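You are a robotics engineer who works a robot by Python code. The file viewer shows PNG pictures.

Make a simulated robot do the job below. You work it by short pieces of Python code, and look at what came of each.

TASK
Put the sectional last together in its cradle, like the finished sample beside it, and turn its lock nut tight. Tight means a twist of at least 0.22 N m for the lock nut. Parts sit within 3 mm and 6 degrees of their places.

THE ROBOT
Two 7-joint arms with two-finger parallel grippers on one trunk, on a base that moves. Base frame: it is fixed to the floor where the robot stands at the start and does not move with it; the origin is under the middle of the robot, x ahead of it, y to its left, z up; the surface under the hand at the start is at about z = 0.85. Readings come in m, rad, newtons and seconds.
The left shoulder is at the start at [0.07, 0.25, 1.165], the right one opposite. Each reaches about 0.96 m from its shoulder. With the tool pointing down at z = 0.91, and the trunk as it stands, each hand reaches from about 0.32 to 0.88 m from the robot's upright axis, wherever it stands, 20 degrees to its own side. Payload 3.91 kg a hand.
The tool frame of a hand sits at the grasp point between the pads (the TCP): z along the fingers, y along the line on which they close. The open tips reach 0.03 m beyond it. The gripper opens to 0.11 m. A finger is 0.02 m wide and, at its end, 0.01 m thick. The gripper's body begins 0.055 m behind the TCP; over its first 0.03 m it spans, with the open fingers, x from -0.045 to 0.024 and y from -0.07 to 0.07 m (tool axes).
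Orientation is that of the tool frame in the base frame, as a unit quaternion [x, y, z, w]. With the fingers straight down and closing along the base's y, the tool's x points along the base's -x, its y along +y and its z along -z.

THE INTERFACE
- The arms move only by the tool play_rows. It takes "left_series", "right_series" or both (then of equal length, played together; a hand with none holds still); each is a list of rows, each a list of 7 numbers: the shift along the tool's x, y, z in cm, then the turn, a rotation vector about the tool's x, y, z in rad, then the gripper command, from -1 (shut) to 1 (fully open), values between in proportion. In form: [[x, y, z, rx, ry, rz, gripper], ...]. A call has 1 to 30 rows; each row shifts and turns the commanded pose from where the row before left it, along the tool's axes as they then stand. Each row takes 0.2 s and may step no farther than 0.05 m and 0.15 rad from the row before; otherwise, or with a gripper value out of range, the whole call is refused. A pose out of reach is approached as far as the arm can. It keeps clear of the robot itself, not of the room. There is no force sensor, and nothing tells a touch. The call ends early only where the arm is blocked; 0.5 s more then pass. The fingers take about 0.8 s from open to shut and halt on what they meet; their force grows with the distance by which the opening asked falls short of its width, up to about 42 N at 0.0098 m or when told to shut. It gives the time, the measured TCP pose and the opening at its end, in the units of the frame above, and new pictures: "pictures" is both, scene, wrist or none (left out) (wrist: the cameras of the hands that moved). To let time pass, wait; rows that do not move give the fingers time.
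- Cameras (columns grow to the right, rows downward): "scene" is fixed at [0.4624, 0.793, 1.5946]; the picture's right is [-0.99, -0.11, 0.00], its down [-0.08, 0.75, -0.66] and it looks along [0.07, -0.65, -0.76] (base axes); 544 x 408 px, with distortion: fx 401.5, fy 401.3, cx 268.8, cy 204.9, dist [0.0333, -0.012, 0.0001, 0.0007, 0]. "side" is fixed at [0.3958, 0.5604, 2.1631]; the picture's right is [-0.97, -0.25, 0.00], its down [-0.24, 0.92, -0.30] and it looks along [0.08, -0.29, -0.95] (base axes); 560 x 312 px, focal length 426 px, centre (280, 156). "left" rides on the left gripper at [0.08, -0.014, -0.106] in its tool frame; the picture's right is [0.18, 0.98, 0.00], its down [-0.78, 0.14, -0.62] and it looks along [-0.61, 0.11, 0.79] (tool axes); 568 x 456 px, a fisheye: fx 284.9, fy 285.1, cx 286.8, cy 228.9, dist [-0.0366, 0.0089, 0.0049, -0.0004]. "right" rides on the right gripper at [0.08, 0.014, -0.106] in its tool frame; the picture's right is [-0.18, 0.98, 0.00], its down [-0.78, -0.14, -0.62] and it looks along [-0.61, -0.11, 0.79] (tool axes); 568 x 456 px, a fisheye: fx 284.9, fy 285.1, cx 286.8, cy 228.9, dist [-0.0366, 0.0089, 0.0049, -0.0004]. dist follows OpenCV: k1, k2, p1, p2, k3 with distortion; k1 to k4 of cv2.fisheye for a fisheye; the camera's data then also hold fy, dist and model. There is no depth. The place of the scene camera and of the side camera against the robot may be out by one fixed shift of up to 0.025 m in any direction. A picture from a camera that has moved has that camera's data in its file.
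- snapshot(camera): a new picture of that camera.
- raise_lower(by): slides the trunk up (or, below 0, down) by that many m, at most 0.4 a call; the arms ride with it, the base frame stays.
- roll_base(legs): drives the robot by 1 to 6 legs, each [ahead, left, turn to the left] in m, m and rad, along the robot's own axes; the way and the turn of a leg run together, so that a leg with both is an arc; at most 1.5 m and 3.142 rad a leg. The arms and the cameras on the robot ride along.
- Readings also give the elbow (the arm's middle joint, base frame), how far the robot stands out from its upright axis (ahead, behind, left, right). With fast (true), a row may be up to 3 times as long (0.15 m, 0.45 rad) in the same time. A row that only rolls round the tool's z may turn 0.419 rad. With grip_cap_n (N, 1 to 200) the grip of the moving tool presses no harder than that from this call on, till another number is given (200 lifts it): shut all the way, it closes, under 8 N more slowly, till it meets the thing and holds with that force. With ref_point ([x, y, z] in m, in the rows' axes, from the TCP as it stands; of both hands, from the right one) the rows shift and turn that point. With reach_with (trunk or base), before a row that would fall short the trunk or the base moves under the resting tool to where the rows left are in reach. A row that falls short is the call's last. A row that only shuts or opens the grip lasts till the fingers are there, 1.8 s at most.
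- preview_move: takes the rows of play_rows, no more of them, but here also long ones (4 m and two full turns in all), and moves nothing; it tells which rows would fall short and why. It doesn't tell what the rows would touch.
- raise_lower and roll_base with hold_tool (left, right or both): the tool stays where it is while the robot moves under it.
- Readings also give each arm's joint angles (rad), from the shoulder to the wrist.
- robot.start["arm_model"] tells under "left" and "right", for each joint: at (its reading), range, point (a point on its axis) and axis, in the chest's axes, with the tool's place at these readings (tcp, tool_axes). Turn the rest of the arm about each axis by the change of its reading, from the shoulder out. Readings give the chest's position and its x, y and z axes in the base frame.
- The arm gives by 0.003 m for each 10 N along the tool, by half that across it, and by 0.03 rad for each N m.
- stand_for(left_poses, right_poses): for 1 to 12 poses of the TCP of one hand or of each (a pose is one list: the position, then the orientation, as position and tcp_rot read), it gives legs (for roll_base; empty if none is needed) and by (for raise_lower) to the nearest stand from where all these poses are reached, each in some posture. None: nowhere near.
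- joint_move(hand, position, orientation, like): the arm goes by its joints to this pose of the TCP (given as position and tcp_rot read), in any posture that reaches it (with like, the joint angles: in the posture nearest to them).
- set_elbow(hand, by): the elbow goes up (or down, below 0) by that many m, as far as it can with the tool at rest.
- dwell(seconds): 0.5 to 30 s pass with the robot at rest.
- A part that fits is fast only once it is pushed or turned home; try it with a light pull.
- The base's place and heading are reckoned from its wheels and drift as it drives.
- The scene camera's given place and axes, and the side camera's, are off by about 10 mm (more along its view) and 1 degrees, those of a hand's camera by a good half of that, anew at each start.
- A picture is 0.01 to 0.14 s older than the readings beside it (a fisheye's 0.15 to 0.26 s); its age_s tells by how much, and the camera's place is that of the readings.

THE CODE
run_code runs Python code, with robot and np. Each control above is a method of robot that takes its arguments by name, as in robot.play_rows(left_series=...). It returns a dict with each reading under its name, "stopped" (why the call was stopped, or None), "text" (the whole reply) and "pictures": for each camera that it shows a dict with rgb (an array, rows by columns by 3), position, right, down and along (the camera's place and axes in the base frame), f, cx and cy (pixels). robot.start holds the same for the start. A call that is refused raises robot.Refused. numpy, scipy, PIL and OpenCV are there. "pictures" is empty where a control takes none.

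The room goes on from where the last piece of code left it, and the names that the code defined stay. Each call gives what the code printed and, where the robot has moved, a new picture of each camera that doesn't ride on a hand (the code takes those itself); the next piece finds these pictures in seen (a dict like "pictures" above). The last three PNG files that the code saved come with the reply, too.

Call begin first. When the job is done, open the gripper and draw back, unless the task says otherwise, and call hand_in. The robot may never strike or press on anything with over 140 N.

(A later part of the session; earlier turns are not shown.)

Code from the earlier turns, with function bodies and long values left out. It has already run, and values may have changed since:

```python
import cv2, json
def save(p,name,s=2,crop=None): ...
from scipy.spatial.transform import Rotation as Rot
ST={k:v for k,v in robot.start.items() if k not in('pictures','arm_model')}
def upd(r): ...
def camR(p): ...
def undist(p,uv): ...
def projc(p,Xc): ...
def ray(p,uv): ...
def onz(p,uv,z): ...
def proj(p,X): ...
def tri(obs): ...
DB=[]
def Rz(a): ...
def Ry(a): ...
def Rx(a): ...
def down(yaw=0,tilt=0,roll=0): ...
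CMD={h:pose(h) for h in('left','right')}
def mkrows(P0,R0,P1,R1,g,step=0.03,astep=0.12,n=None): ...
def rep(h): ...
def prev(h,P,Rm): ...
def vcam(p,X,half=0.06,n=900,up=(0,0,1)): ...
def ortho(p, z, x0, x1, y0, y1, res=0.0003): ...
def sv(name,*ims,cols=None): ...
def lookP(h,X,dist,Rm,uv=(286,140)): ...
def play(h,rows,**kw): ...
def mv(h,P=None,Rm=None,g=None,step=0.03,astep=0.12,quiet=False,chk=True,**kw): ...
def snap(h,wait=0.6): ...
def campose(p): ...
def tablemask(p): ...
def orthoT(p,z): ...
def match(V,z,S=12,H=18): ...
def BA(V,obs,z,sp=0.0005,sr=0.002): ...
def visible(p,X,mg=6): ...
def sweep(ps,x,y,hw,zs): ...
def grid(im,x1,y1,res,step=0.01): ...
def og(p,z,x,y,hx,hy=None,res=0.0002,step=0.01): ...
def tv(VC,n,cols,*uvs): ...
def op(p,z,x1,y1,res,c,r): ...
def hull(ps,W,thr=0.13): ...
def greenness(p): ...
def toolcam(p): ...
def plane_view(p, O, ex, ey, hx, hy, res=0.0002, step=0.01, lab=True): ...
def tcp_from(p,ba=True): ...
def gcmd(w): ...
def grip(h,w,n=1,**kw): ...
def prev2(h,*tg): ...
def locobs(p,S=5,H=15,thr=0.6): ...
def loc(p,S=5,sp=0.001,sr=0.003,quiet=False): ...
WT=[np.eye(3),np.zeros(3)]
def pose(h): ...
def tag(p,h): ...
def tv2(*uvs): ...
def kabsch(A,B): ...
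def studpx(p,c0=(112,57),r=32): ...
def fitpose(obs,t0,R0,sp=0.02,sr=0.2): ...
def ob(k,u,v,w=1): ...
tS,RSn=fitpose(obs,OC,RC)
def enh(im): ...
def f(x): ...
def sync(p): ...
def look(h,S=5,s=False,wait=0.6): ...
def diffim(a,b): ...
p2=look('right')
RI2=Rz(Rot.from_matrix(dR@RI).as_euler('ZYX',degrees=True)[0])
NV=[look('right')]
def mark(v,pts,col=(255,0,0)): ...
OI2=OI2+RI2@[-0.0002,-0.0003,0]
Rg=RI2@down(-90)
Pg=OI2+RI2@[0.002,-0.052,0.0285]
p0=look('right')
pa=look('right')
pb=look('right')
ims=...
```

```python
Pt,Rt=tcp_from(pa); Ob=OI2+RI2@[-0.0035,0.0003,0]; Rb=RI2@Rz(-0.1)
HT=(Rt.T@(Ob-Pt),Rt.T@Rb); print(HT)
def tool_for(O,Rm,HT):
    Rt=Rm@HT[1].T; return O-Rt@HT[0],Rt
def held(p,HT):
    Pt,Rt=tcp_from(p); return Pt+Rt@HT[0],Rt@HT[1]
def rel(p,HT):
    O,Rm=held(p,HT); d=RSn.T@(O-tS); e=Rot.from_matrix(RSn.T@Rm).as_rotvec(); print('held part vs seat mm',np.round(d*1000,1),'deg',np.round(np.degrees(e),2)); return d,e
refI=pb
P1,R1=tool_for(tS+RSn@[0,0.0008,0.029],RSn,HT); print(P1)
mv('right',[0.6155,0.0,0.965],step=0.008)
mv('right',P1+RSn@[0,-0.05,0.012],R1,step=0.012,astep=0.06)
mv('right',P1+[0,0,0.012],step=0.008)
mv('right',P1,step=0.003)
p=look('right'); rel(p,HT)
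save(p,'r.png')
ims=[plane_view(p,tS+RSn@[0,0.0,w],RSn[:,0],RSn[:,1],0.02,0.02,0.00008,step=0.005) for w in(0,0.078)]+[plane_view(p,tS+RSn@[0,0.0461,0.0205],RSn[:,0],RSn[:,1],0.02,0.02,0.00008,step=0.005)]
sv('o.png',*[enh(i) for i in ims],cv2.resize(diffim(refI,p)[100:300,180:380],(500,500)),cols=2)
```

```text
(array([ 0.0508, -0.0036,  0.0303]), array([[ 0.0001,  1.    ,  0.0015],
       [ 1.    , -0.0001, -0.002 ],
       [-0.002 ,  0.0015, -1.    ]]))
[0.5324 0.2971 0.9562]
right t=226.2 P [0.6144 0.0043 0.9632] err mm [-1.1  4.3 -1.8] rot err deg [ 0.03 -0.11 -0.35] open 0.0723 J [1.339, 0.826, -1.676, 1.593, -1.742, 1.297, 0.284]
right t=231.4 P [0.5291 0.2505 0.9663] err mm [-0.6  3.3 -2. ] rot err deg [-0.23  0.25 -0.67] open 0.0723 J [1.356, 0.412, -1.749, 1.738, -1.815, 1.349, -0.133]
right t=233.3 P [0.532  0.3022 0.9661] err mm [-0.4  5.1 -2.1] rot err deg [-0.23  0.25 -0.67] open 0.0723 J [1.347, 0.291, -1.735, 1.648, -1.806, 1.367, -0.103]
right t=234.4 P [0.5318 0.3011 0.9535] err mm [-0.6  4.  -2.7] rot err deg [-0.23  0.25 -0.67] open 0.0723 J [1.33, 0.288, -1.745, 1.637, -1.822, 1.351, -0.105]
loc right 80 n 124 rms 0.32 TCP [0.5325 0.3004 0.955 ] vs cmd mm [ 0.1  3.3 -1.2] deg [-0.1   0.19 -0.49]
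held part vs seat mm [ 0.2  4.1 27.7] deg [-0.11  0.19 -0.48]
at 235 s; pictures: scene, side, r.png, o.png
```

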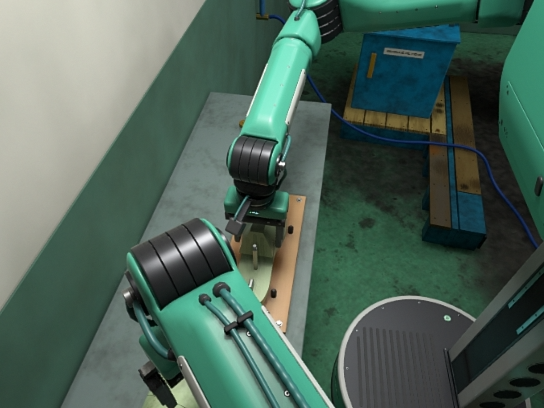

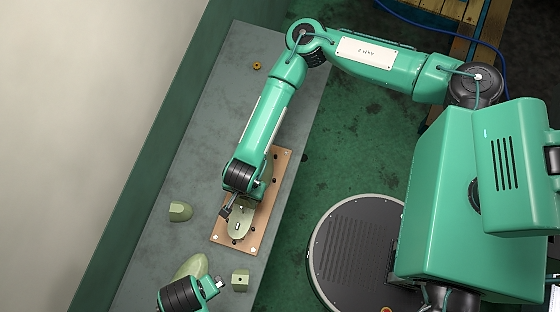

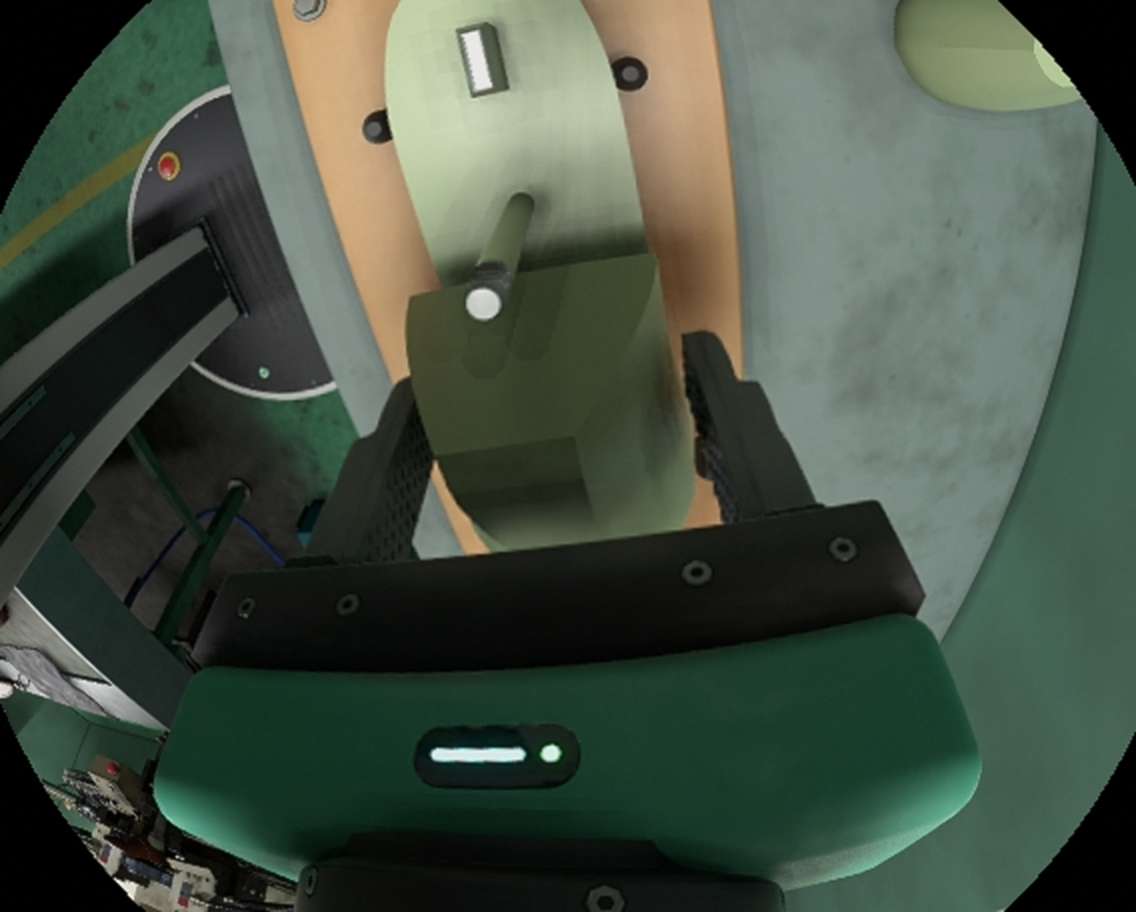

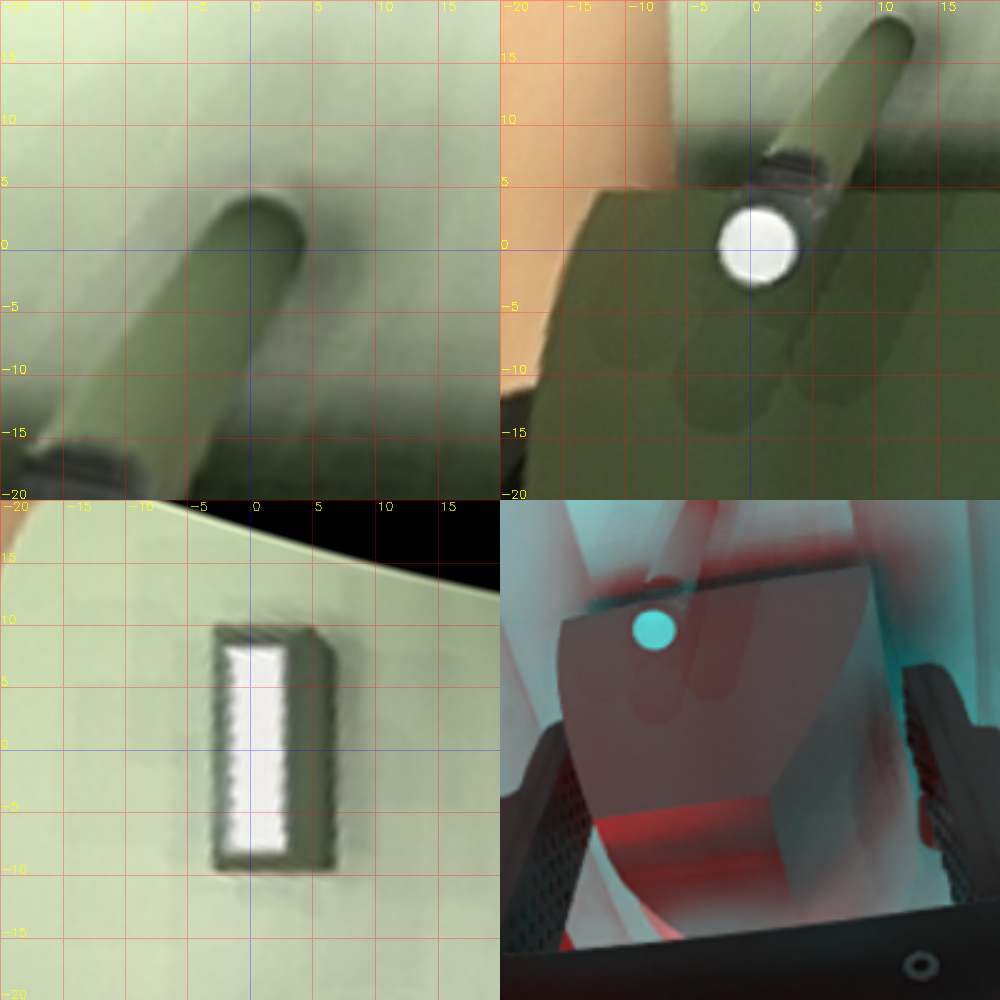

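```python
def servo(h,p,off,n=3,tol=0.0004,step=0.003,fixz=True):
    for i in range(n):
        sync(p); P1,R1=tool_for(tS+RSn@np.array(off),RSn,HT)
        mv(h,P1,R1,step=step,quiet=True); p=snap(h); loc(p,quiet=True); d,e=rel(p,HT)
        if np.abs(d-off)[:2].max()<tol and np.abs(e).max()<0.005: break
    return p
p=servo('right',p,[0.0005,0.0009,0.027])
def dn(h,dz,step=0.002,dxy=(0,0)):
    P,Rm=CMD[h]; mv(h,P+RSn@[dxy[0],dxy[1],-dz],step=step,quiet=True); p=snap(h); loc(p,quiet=True); d,e=rel(p,HT)
    print('   vs cmd',np.round((tcp_from(p)[0]-CMD[h][0])*1000,1),'read',np.round((p['P']-CMD[h][0])*1000,1),'open',ST[h+'_opening']); return p
S=[p]
for k in range(2):
    p=dn('right',0.005); S.append(p)
sv('o.png',*[cv2.resize(diffim(refI,p)[60:300,160:400],(500,500)) for p in S])
```

```text
held part vs seat mm [ 0.6  1.9 26.7] deg [-0.16  0.2   0.02]
held part vs seat mm [ 1.1  0.  28.1] deg [ 0.39 -0.09  0.02]
held part vs seat mm [ 0.2  0.6 26.1] deg [-0.15 -0.09  0.  ]
held part vs seat mm [-0.4  0.9 20.8] deg [-0.1  -0.16  0.03]
   vs cmd [-0.9  0.1 -1.1] read [-1.1  0.2 -1.9] open 0.0723
held part vs seat mm [ 0.2  0.9 15. ] deg [-0.14 -0.14  0.05]
   vs cmd [-0.4  0.1 -1.9] read [-1.1  0.5 -1.9] open 0.0723
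at 242 s; pictures: scene, side, o.png
```

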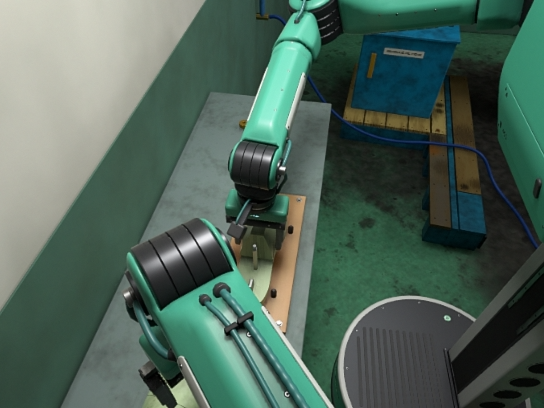

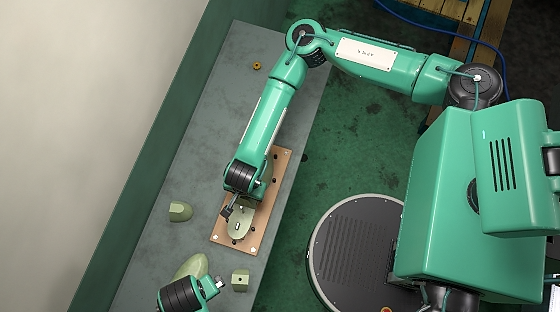

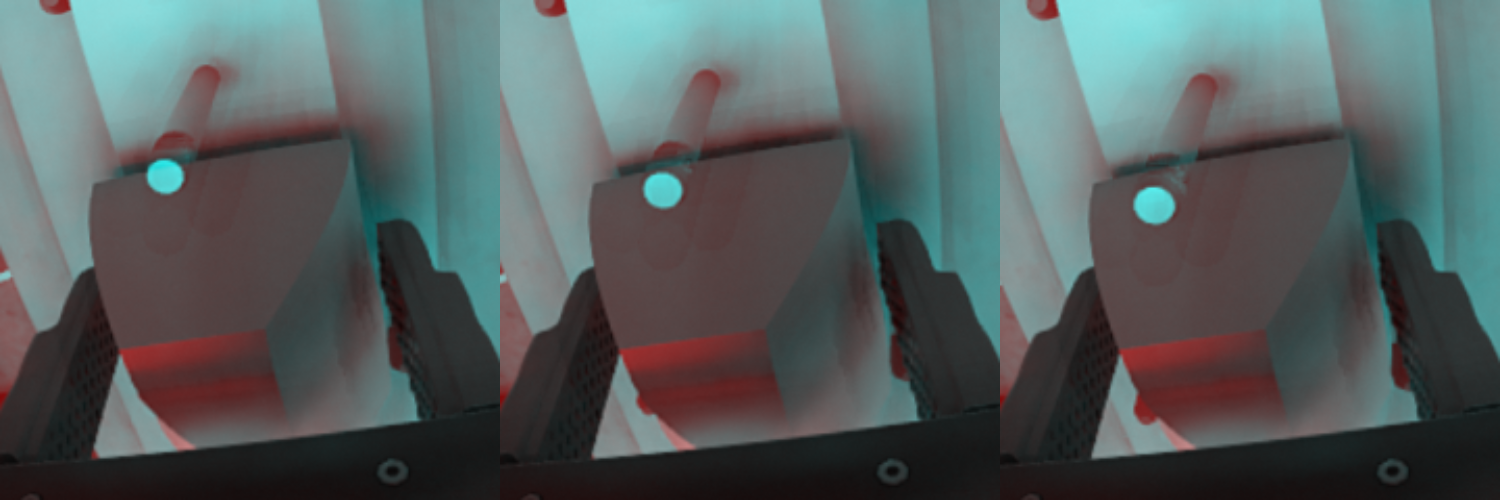

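```python
S=[]
for dz in(0.007,0.006,0.004):
    p=dn('right',dz,dxy=(0,-0.0002)); S.append(p)
sv('o.png',*[cv2.resize(diffim(refI,p)[60:300,160:400],(500,500)) for p in S]); save(p,'r.png')
```

```text
held part vs seat mm [-0.2  0.1  9. ] deg [-0.13 -0.08  0.03]
   vs cmd [-0.7 -0.5 -0.9] read [-2.1 -0.6 -1. ] open 0.0723
held part vs seat mm [ 0.7 -0.1  2.4] deg [-0.15 -0.15  0.02]
   vs cmd [ 0.1 -0.5 -1.4] read [-0.5  0.5 -1.9] open 0.0723
held part vs seat mm [ 0.1 -0.1 -0.7] deg [-0.12 -0.13  0.02]
   vs cmd [-0.5 -0.3 -0.6] read [-2.1 -0.7 -0.4] open 0.0723
at 247 s; pictures: scene, side, o.png, r.png
```

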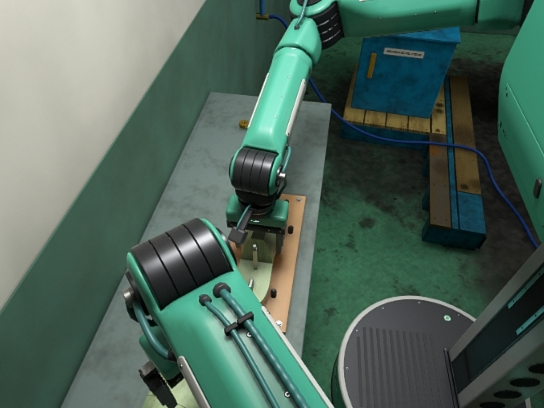

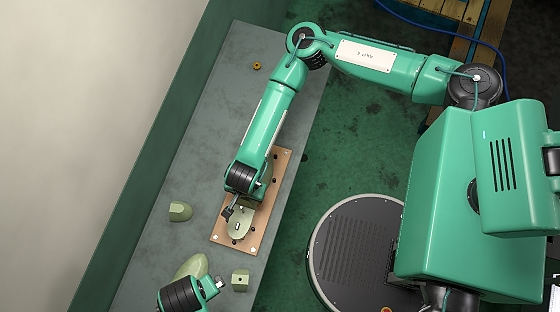

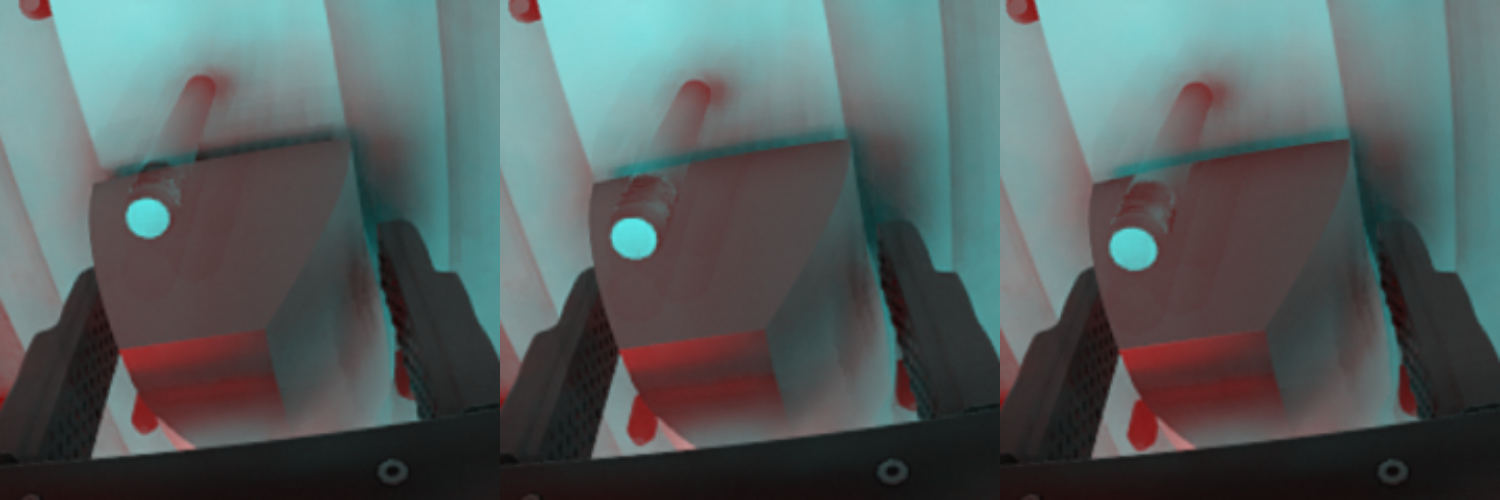

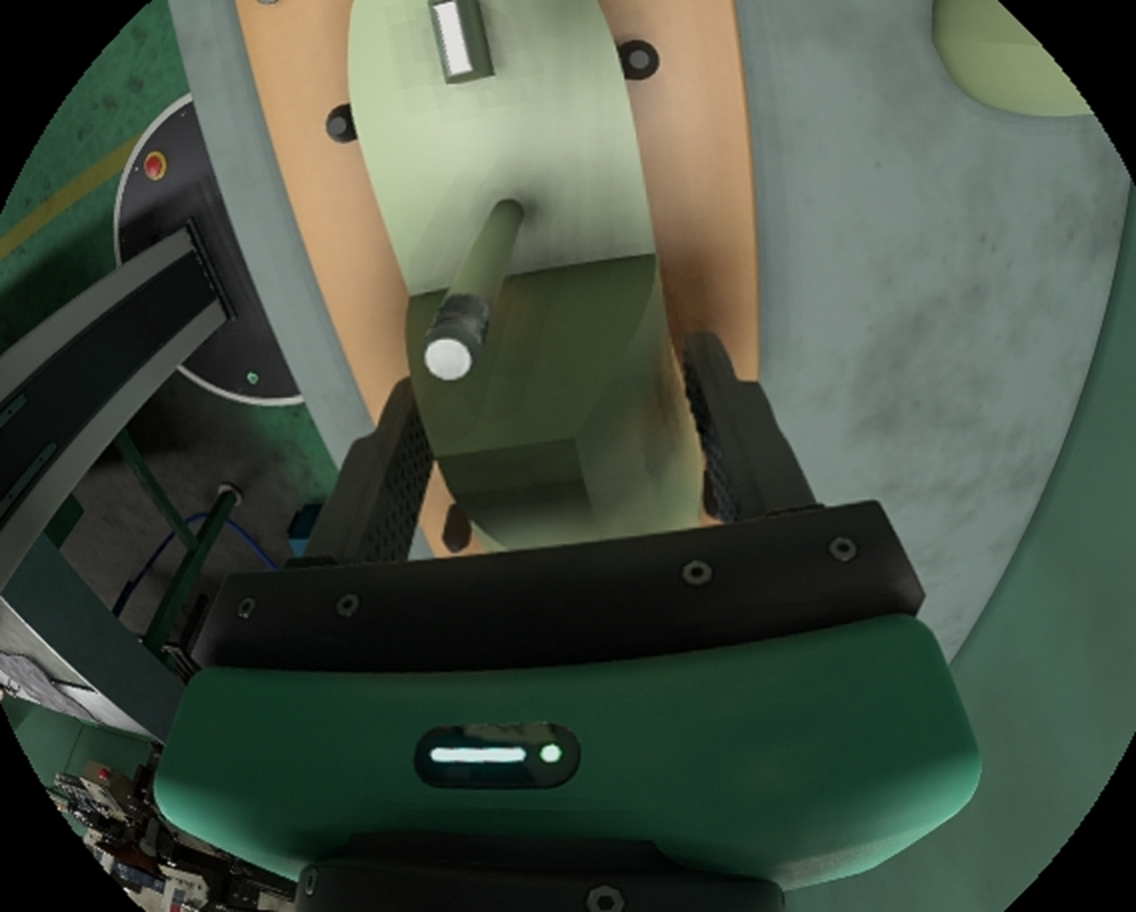

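```python
p=dn('right',0.002)
grip('right',0.095)
p=look('right')
sv('o.png',enh(plane_view(p,tS+RSn@[0,-0.0,0],RSn[:,0],RSn[:,1],0.045,0.03,0.0001,step=0.005)))
P,Rm=CMD['right']; mv('right',P+[0,0,0.05],step=0.008); mv('right',P+[0,0,0.105],step=0.02)
mv('left',[0.48,0.72,1.14],down(-20,0))
OH=np.array([0.7661,0.3971,0.8502]); RH=Rz(98.9)
Rg=RH@down(-90); Pg=OH+RH@[0.0003,0.039,0.0285]
prev2('right',(Pg+[0,0,0.12],Rg),(Pg,Rg))
```

```text
held part vs seat mm [ 0.3 -0.1 -0.8] deg [-0.15 -0.12  0.01]
   vs cmd [-0.3 -0.3  1.4] read [-2.1 -0.7  1.5] open 0.0723
opening 0.0954
loc right 90 n 119 rms 0.27 TCP [0.5329 0.2962 0.9235] vs cmd mm [ 0.  -0.3 -1.7] deg [-0.26 -0.06 -0.02]
right t=250.6 P [0.5306 0.298  0.973 ] err mm [-2.3  1.5 -2.2] rot err deg [-0.24 -0.24 -0.19] open 0.0954 J [1.374, 0.302, -1.742, 1.674, -1.791, 1.368, -0.099]
right t=251.7 P [0.5306 0.2964 1.0296] err mm [-2.3 -0.1 -0.6] rot err deg [-0.24 -0.24 -0.19] open 0.0954 J [1.447, 0.319, -1.686, 1.728, -1.716, 1.44, -0.087]
left t=253.1 P [0.4801 0.721  1.1416] err mm [0.1 1.  1.6] rot err deg [-0.07  0.25 -0.04] open 0.1101 J [1.367, 1.351, -1.309, 2.023, 1.557, -1.648, 0.312]
16 right hand would fall short: row 16 (row 16: the arm would meet the robot's body; short by 0.036 m and 0.0 rad; the last pose is in reach with the trunk moved by -0.05 m; with reach_with the robot looks for a place from which the rows are in reach)
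at 253 s; pictures: scene, side, o.png
```

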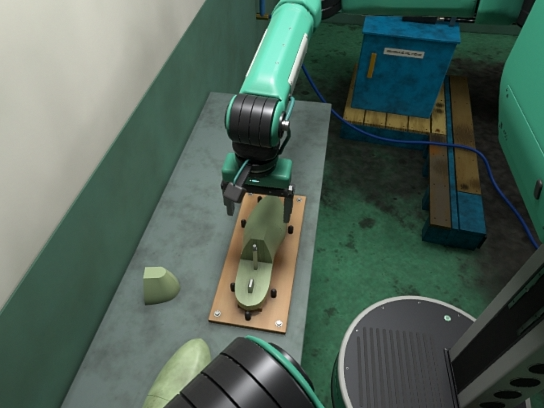

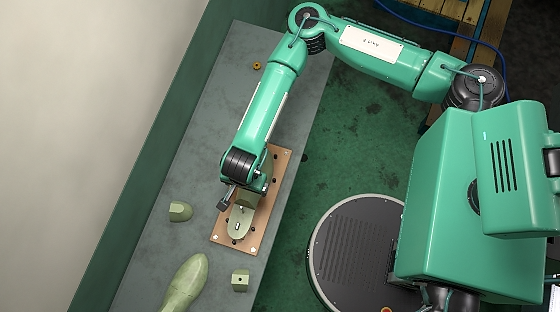

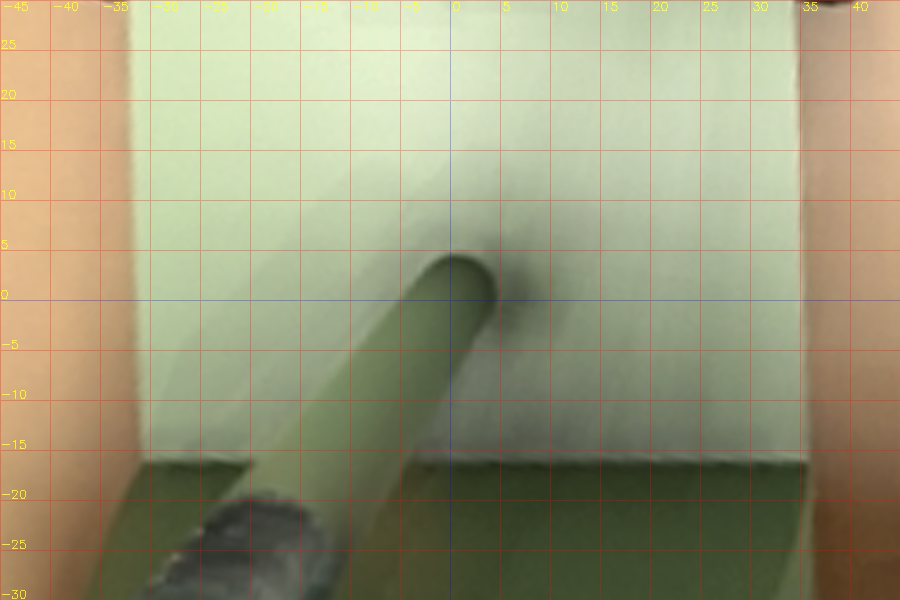

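```python
mv('left',[0.45,0.68,1.14],down(85,-25))
p=snap('left'); save(p,'l.png')
```

```text
left t=256.7 P [0.452  0.6796 1.1405] err mm [ 2.  -0.4  0.5] rot err deg [ 0.11  0.11 -0.37] open 0.1101 J [1.321, 1.178, -1.332, 2.232, 1.223, -1.984, 2.45]
at 257 s; pictures: scene, side, l.png
```

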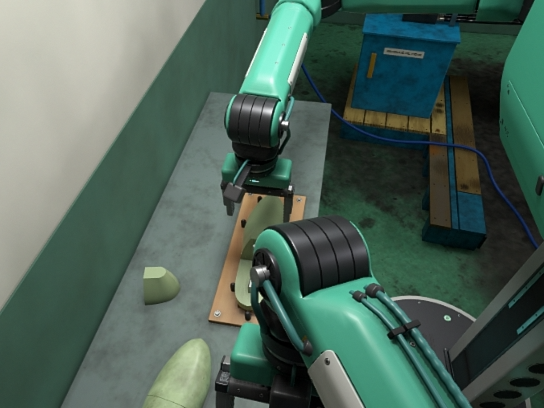

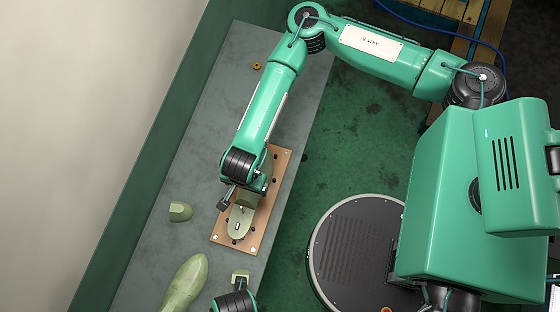

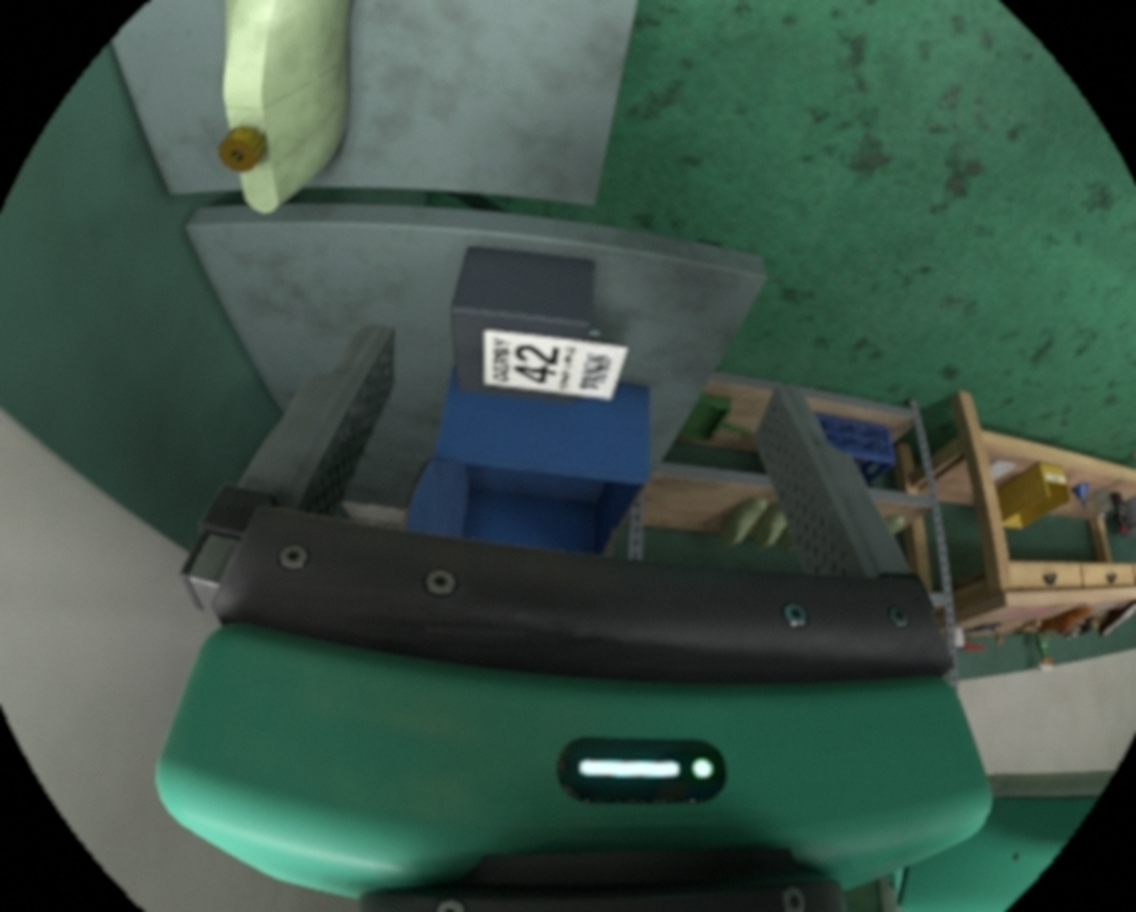

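```python
mv('left',[0.45,0.66,1.15],down(0,0))
mv('right',[0.55,0.22,1.05],down(-30,0))
r=upd(robot.roll_base(legs=[[0,0.18,0]])); print(r['stopped'],ST['robot x, y, heading'])
for h in CMD: CMD[h]=pose(h)
pr=snap('right'); loc(pr,14,0.01,0.02); sync(pr)
Rg=RH@down(-90); Pg=OH+RH@[0.0003,0.039,0.0285]
prev2('right',(Pg+[0,0,0.12],Rg),(Pg,Rg))
save(pr,'r.png')
```

```text
left t=260.3 P [0.4504 0.6601 1.1492] err mm [ 0.4  0.1 -0.8] rot err deg [ 0.34  0.11 -0.11] open 0.1101 J [1.396, 1.307, -1.316, 2.175, 1.576, -1.67, 0.859]
right t=262.8 P [0.548  0.2206 1.0481] err mm [-2.   0.6 -1.9] rot err deg [-0.14 -0.08  0.2 ] open 0.0954 J [1.515, 0.49, -1.721, 1.792, -1.665, 1.412, -1.302]
None [0.0047, 0.4676, -0.0]
loc right 92 n 240 rms 0.30 TCP [0.5487 0.3951 1.05  ] vs cmd mm [ 0.4 -1.1  1.7] deg [0.14 0.2  0.36]
8 every row is in reach
at 265 s; pictures: scene, side, r.png
```

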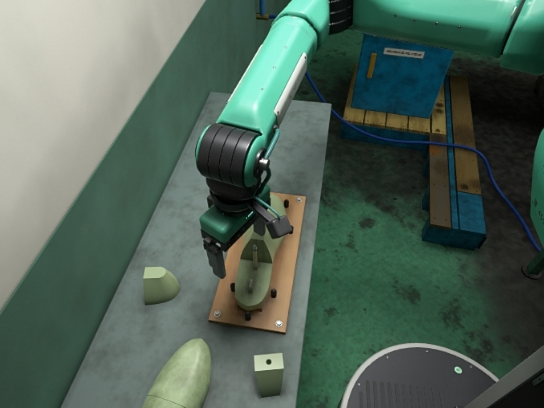

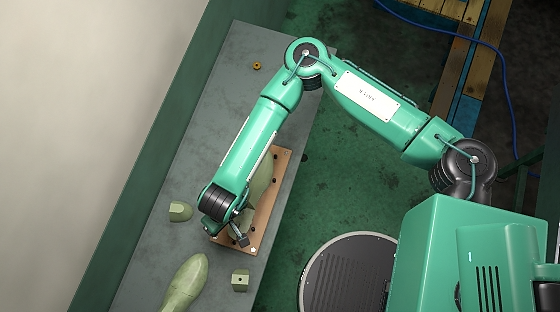

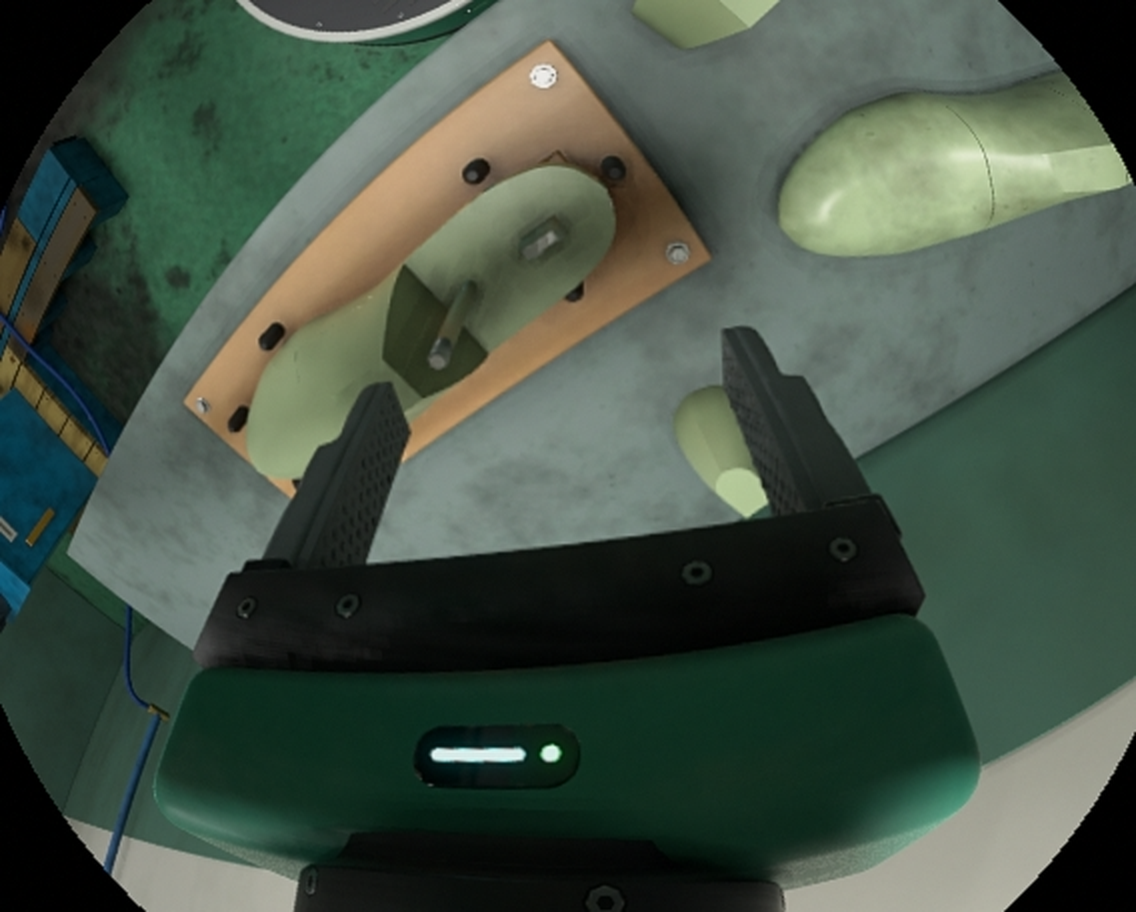

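```python
mv('right',[0.70,0.385,0.98],down(-75,5)); h1=look('right')
mv('right',Pg+[0,0,0.09],Rg); h2=look('right',s=True)
mv('right',Pg+[0,0,0.035],Rg,step=0.01,g=gcmd(0.09)); h3=look('right',s=True)
ims=[plane_view(p,OH+RH@[0,0.05,w],RH[:,0],RH[:,1],0.04,0.04,0.00015,step=0.005) for w in(0,0.065) for p in(h1,h2,h3)]
sv('o.png',*[enh(i) for i in ims],cols=3)
```

```text
right t=267.2 P [0.7008 0.3815 0.9783] err mm [ 0.8 -3.5 -1.7] rot err deg [-0.28  0.14 -0.43] open 0.0954 J [1.381, 0.326, -1.658, 1.159, -1.607, 1.314, -0.993]
loc right 93 n 112 rms 0.46 TCP [0.7016 0.385  0.9806] vs cmd mm [1.6 0.  0.6] deg [-0.17 -0.25  0.05]
right t=270.9 P [0.7253 0.3878 0.9683] err mm [-2.2 -3.6 -0.4] rot err deg [-0.1  -0.24 -0.41] open 0.0954 J [1.389, 0.229, -1.702, 1.007, -1.639, 1.326, -2.492]
loc right 94 n 251 rms 0.33 TCP [0.7275 0.3916 0.9698] vs cmd mm [-0.   0.3  1.1] deg [-0.2  -0.06 -0.05]
right t=273.0 P [0.7279 0.3907 0.9108] err mm [ 0.4 -0.7 -2.9] rot err deg [-0.22 -0.13 -0.3 ] open 0.0904 J [1.311, 0.178, -1.721, 0.899, -1.662, 1.258, -2.538]
loc right 95 n 170 rms 0.32 TCP [0.7279 0.3937 0.9128] vs cmd mm [ 0.4  2.3 -0.9] deg [-0.25 -0.12 -0.06]
at 274 s; pictures: scene, side, o.png
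```

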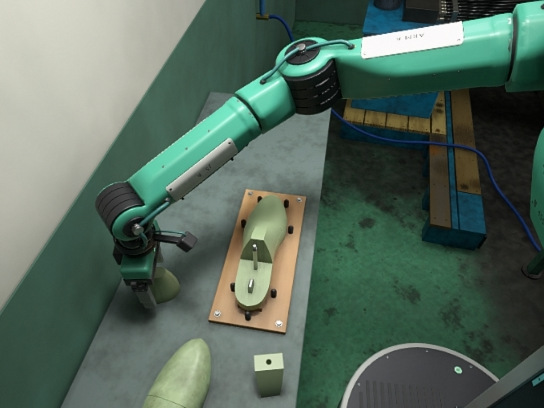

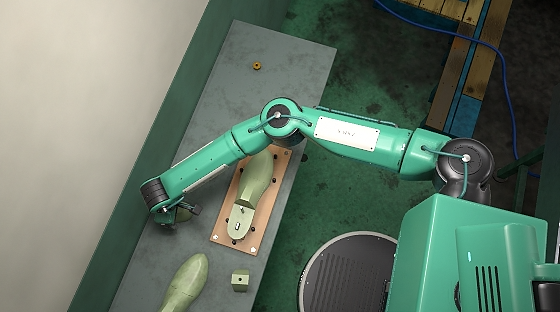

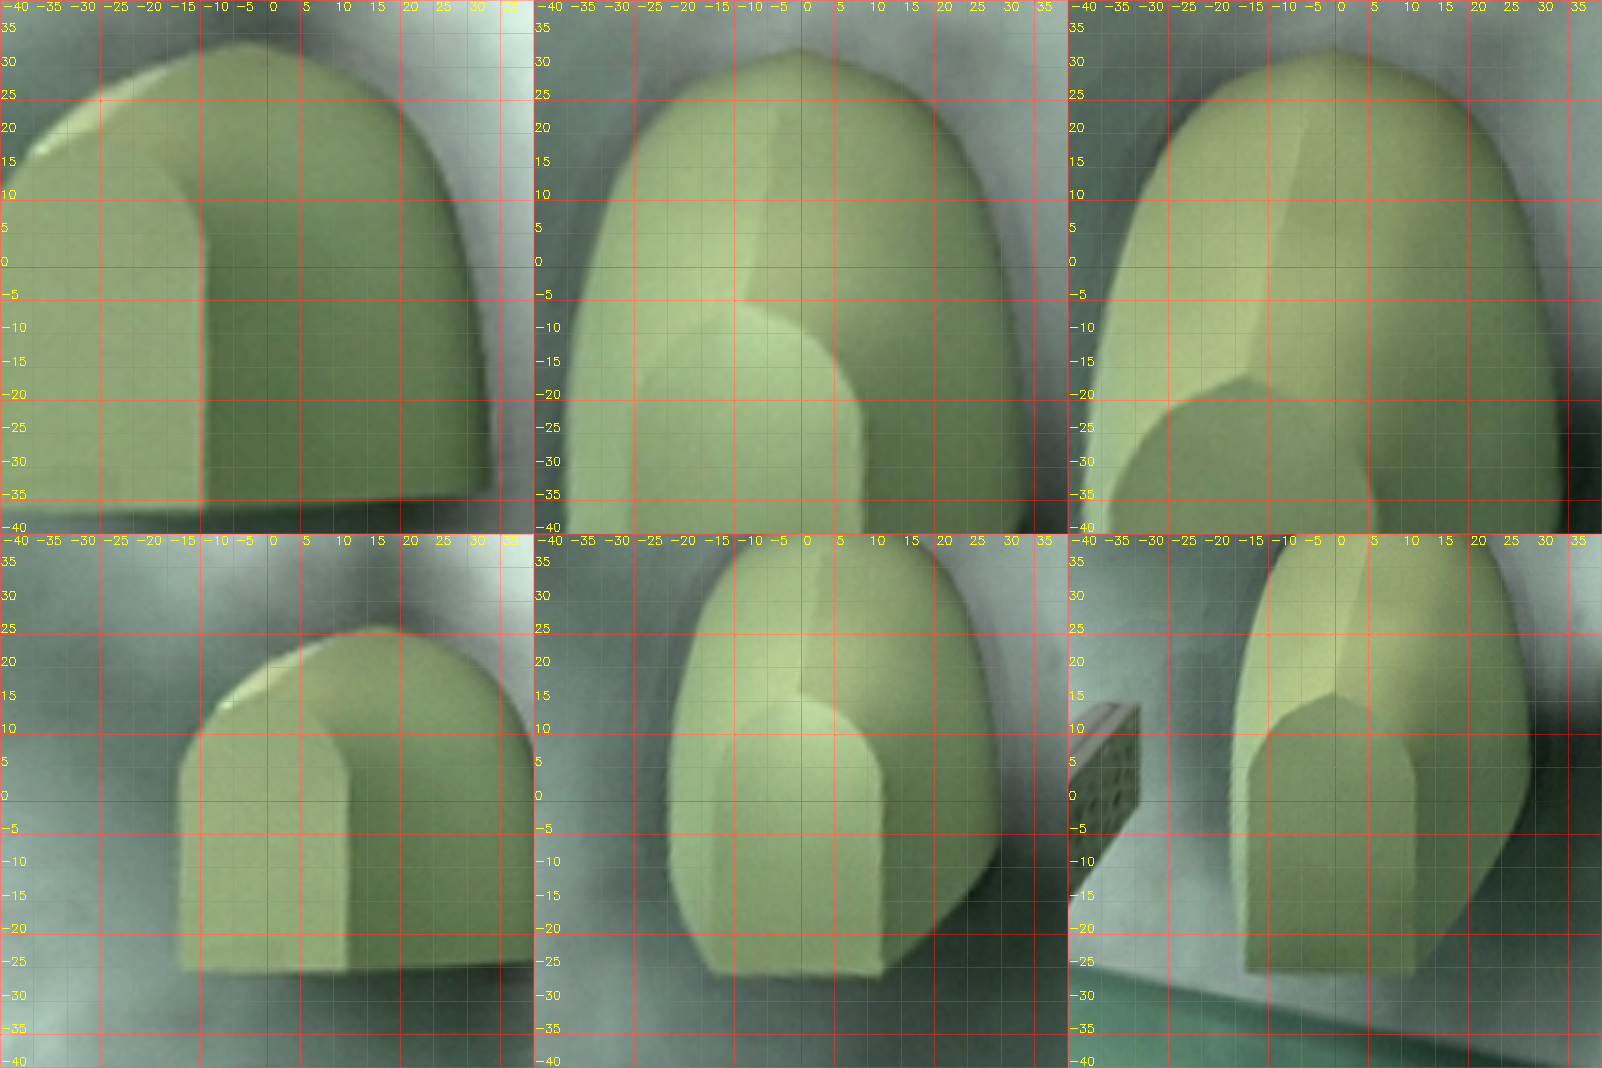

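```python
WT[1]=WT[1]+[0.001,0.0028,0.0015]
OH=OH+RH@[-0.0008,0,0]; RH=Rz(98.6)
Rg=RH@down(-90); Pg=OH+RH@[0.0003,0.039,0.0295]
mv('right',Pg,Rg,step=0.005); p0=look('right')
grip('right',0.0,grip_cap_n=30)
pa=look('right')
mv('right',Pg+[0,0,0.012],step=0.003)
pb=look('right')
sv('v.png',*[cv2.resize(diffim(a,b)[40:300,170:400],None,fx=2.5,fy=2.5,interpolation=cv2.INTER_CUBIC) for a,b in((p0,pa),(pa,pb))])
ims=[plane_view(p,OH+RH@[0,0.05,w],RH[:,0],RH[:,1],0.04,0.04,0.00012,step=0.005) for w in(0,0.065) for p in(p0,pa)]
sv('o.png',*[enh(i) for i in ims],cols=2)
```

```text
right t=275.4 P [0.7279 0.3906 0.882 ] err mm [ 0.3 -0.2  2.3] rot err deg [ 0.01 -0.11 -0.22] open 0.0904 J [1.265, 0.154, -1.726, 0.826, -1.667, 1.216, -2.58]
loc right 96 n 149 rms 0.30 TCP [0.7277 0.3906 0.8808] vs cmd mm [ 0.  -0.2  1.1] deg [0.05 0.05 0.19]
opening 0.066
loc right 97 n 145 rms 0.30 TCP [0.7281 0.3898 0.8809] vs cmd mm [ 0.5 -0.9  1.2] deg [ 0.08 -0.01  0.05]
right t=279.2 P [0.7282 0.389  0.8904] err mm [ 0.6 -1.8 -1.3] rot err deg [ 0.57  0.04 -0.22] open 0.0661 J [1.279, 0.173, -1.721, 0.86, -1.662, 1.225, -2.566]
loc right 98 n 153 rms 0.31 TCP [0.7279 0.3889 0.8904] vs cmd mm [ 0.3 -1.9 -1.3] deg [0.48 0.05 0.04]
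at 280 s; pictures: scene, side, v.png, o.png
```

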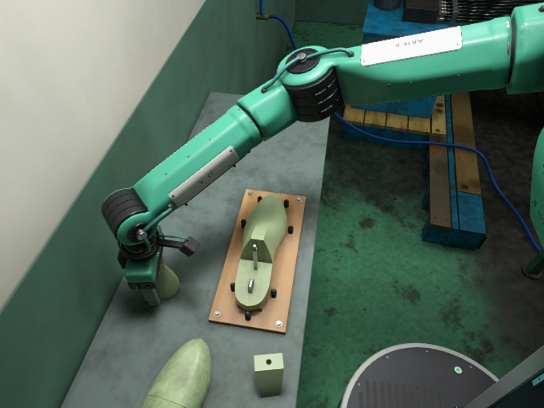

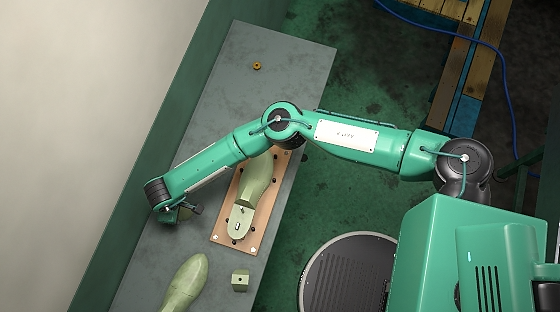

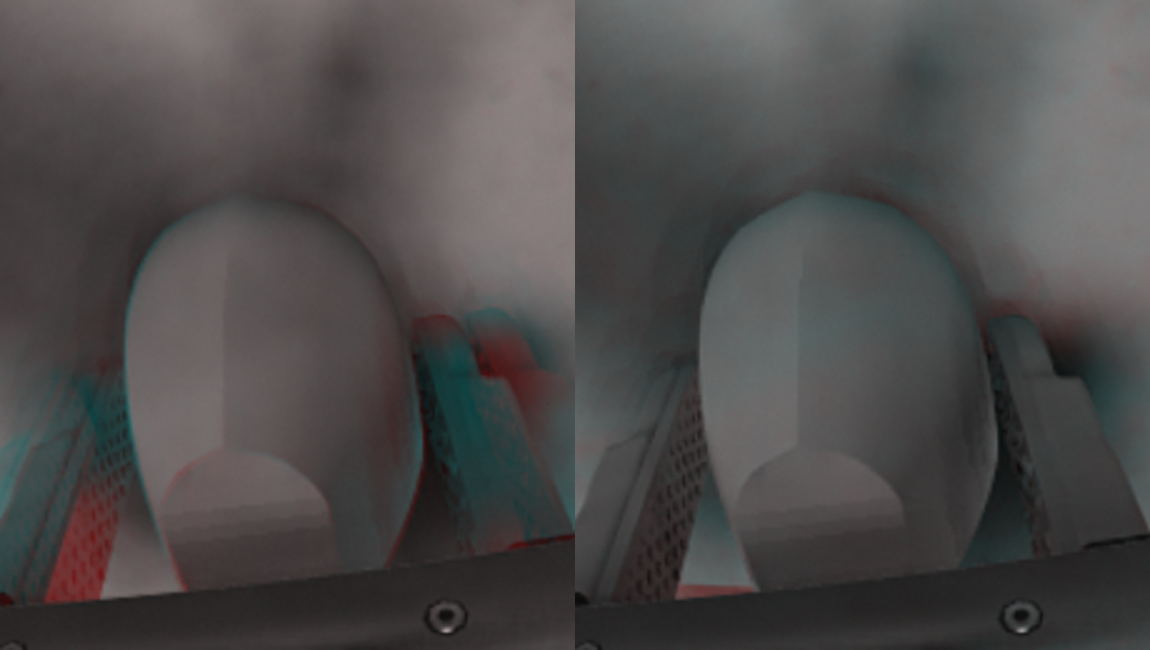

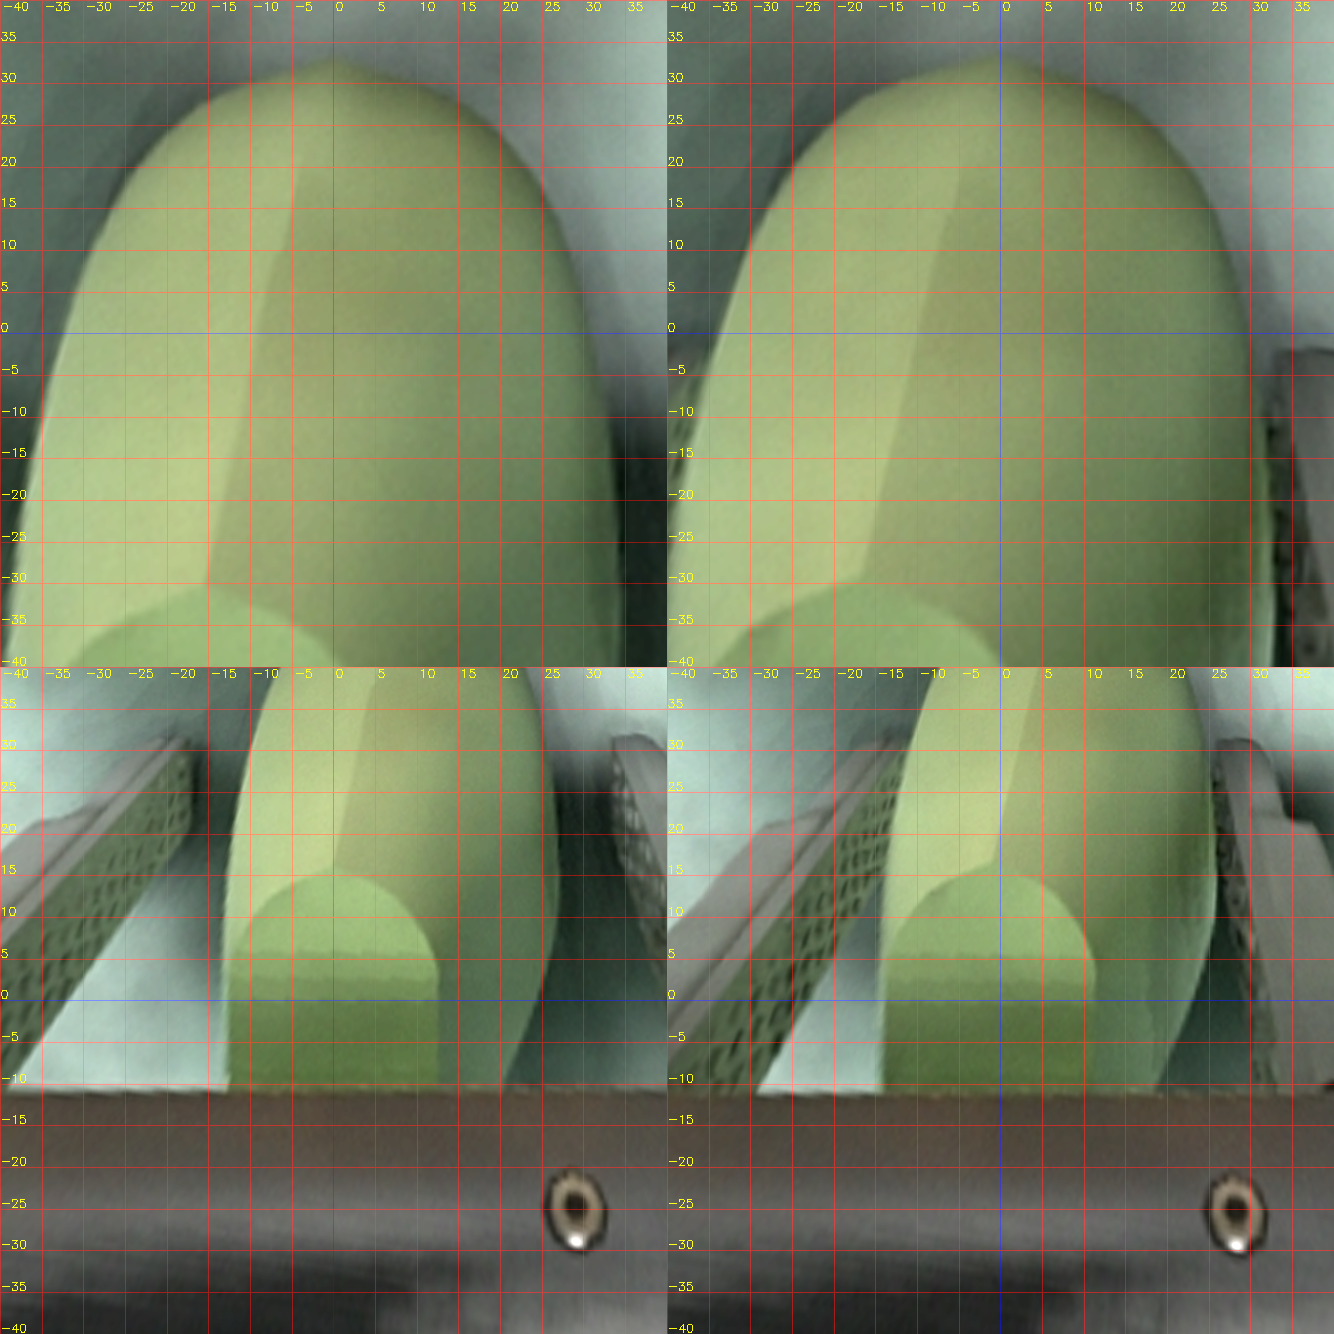

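```python
Ob=OH+RH@[-0.0023,0,0]; Rb=RH@Rz(-1.35)
ims=[plane_view(pa,Ob+Rb@[0,0.05,w],Rb[:,0],Rb[:,1],0.04,0.04,0.00012,step=0.005) for w in(0,0.065)]
Pt,Rt=tcp_from(pa); HT=(Rt.T@(Ob-Pt),Rt.T@Rb); refI=pb
P1,R1=tool_for(tS+RSn@[0.0003,0.0005,0.029],RSn,HT); print(P1)
mv('right',[0.72,0.39,0.93],step=0.008)
mv('right',[0.65,0.40,0.97],down(-45),step=0.012,astep=0.08)
mv('right',P1+RSn@[0,0.02,0.012],R1,step=0.012,astep=0.08)
p=look('right',s=True)
mv('right',P1+[0,0,0.006],R1,step=0.005)
p=look('right'); rel(p,HT)
save(p,'r.png')
ims+=[plane_view(p,tS+RSn@[0,0.05,0],RSn[:,0],RSn[:,1],0.04,0.04,0.00012,step=0.005),cv2.resize(diffim(refI,p)[60:300,160:400],(666,666))]
sv('o.png',*[enh(i) for i in ims],cols=2)
```

```text
[0.5347 0.3863 0.9565]
right t=281.1 P [0.72   0.3879 0.9301] err mm [ 0.  -2.1  0.1] rot err deg [ 0.57  0.04 -0.22] open 0.0661 J [1.333, 0.229, -1.714, 0.99, -1.656, 1.272, -2.499]
right t=284.0 P [0.6504 0.3998 0.9705] err mm [ 0.4 -0.2  0.5] rot err deg [ 0.11 -0.04 -0.03] open 0.0661 J [1.388, 0.354, -1.716, 1.36, -1.702, 1.326, -1.325]
right t=286.6 P [0.5361 0.4043 0.9679] err mm [ 0.3 -2.  -0.6] rot err deg [ 0.04  0.1  -0.21] open 0.0661 J [1.337, 0.464, -1.709, 1.751, -1.826, 1.374, -0.211]
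loc right 99 n 129 rms 0.33 TCP [0.5361 0.4042 0.969 ] vs cmd mm [ 0.3 -2.1  0.5] deg [0.11 0.4  0.1 ]
right t=288.4 P [0.5348 0.3866 0.9618] err mm [ 0.1  0.3 -0.7] rot err deg [-0.04 -0.14 -0.05] open 0.0661 J [1.339, 0.504, -1.731, 1.773, -1.84, 1.349, -0.223]
loc right 100 n 125 rms 0.35 TCP [0.5346 0.3862 0.9623] vs cmd mm [-0.1 -0.1 -0.2] deg [ 0.06 -0.16  0.12]
held part vs seat mm [ 0.4  0.4 34.7] deg [ 0.07 -0.16  0.12]
at 289 s; pictures: scene, side, r.png, o.png
```

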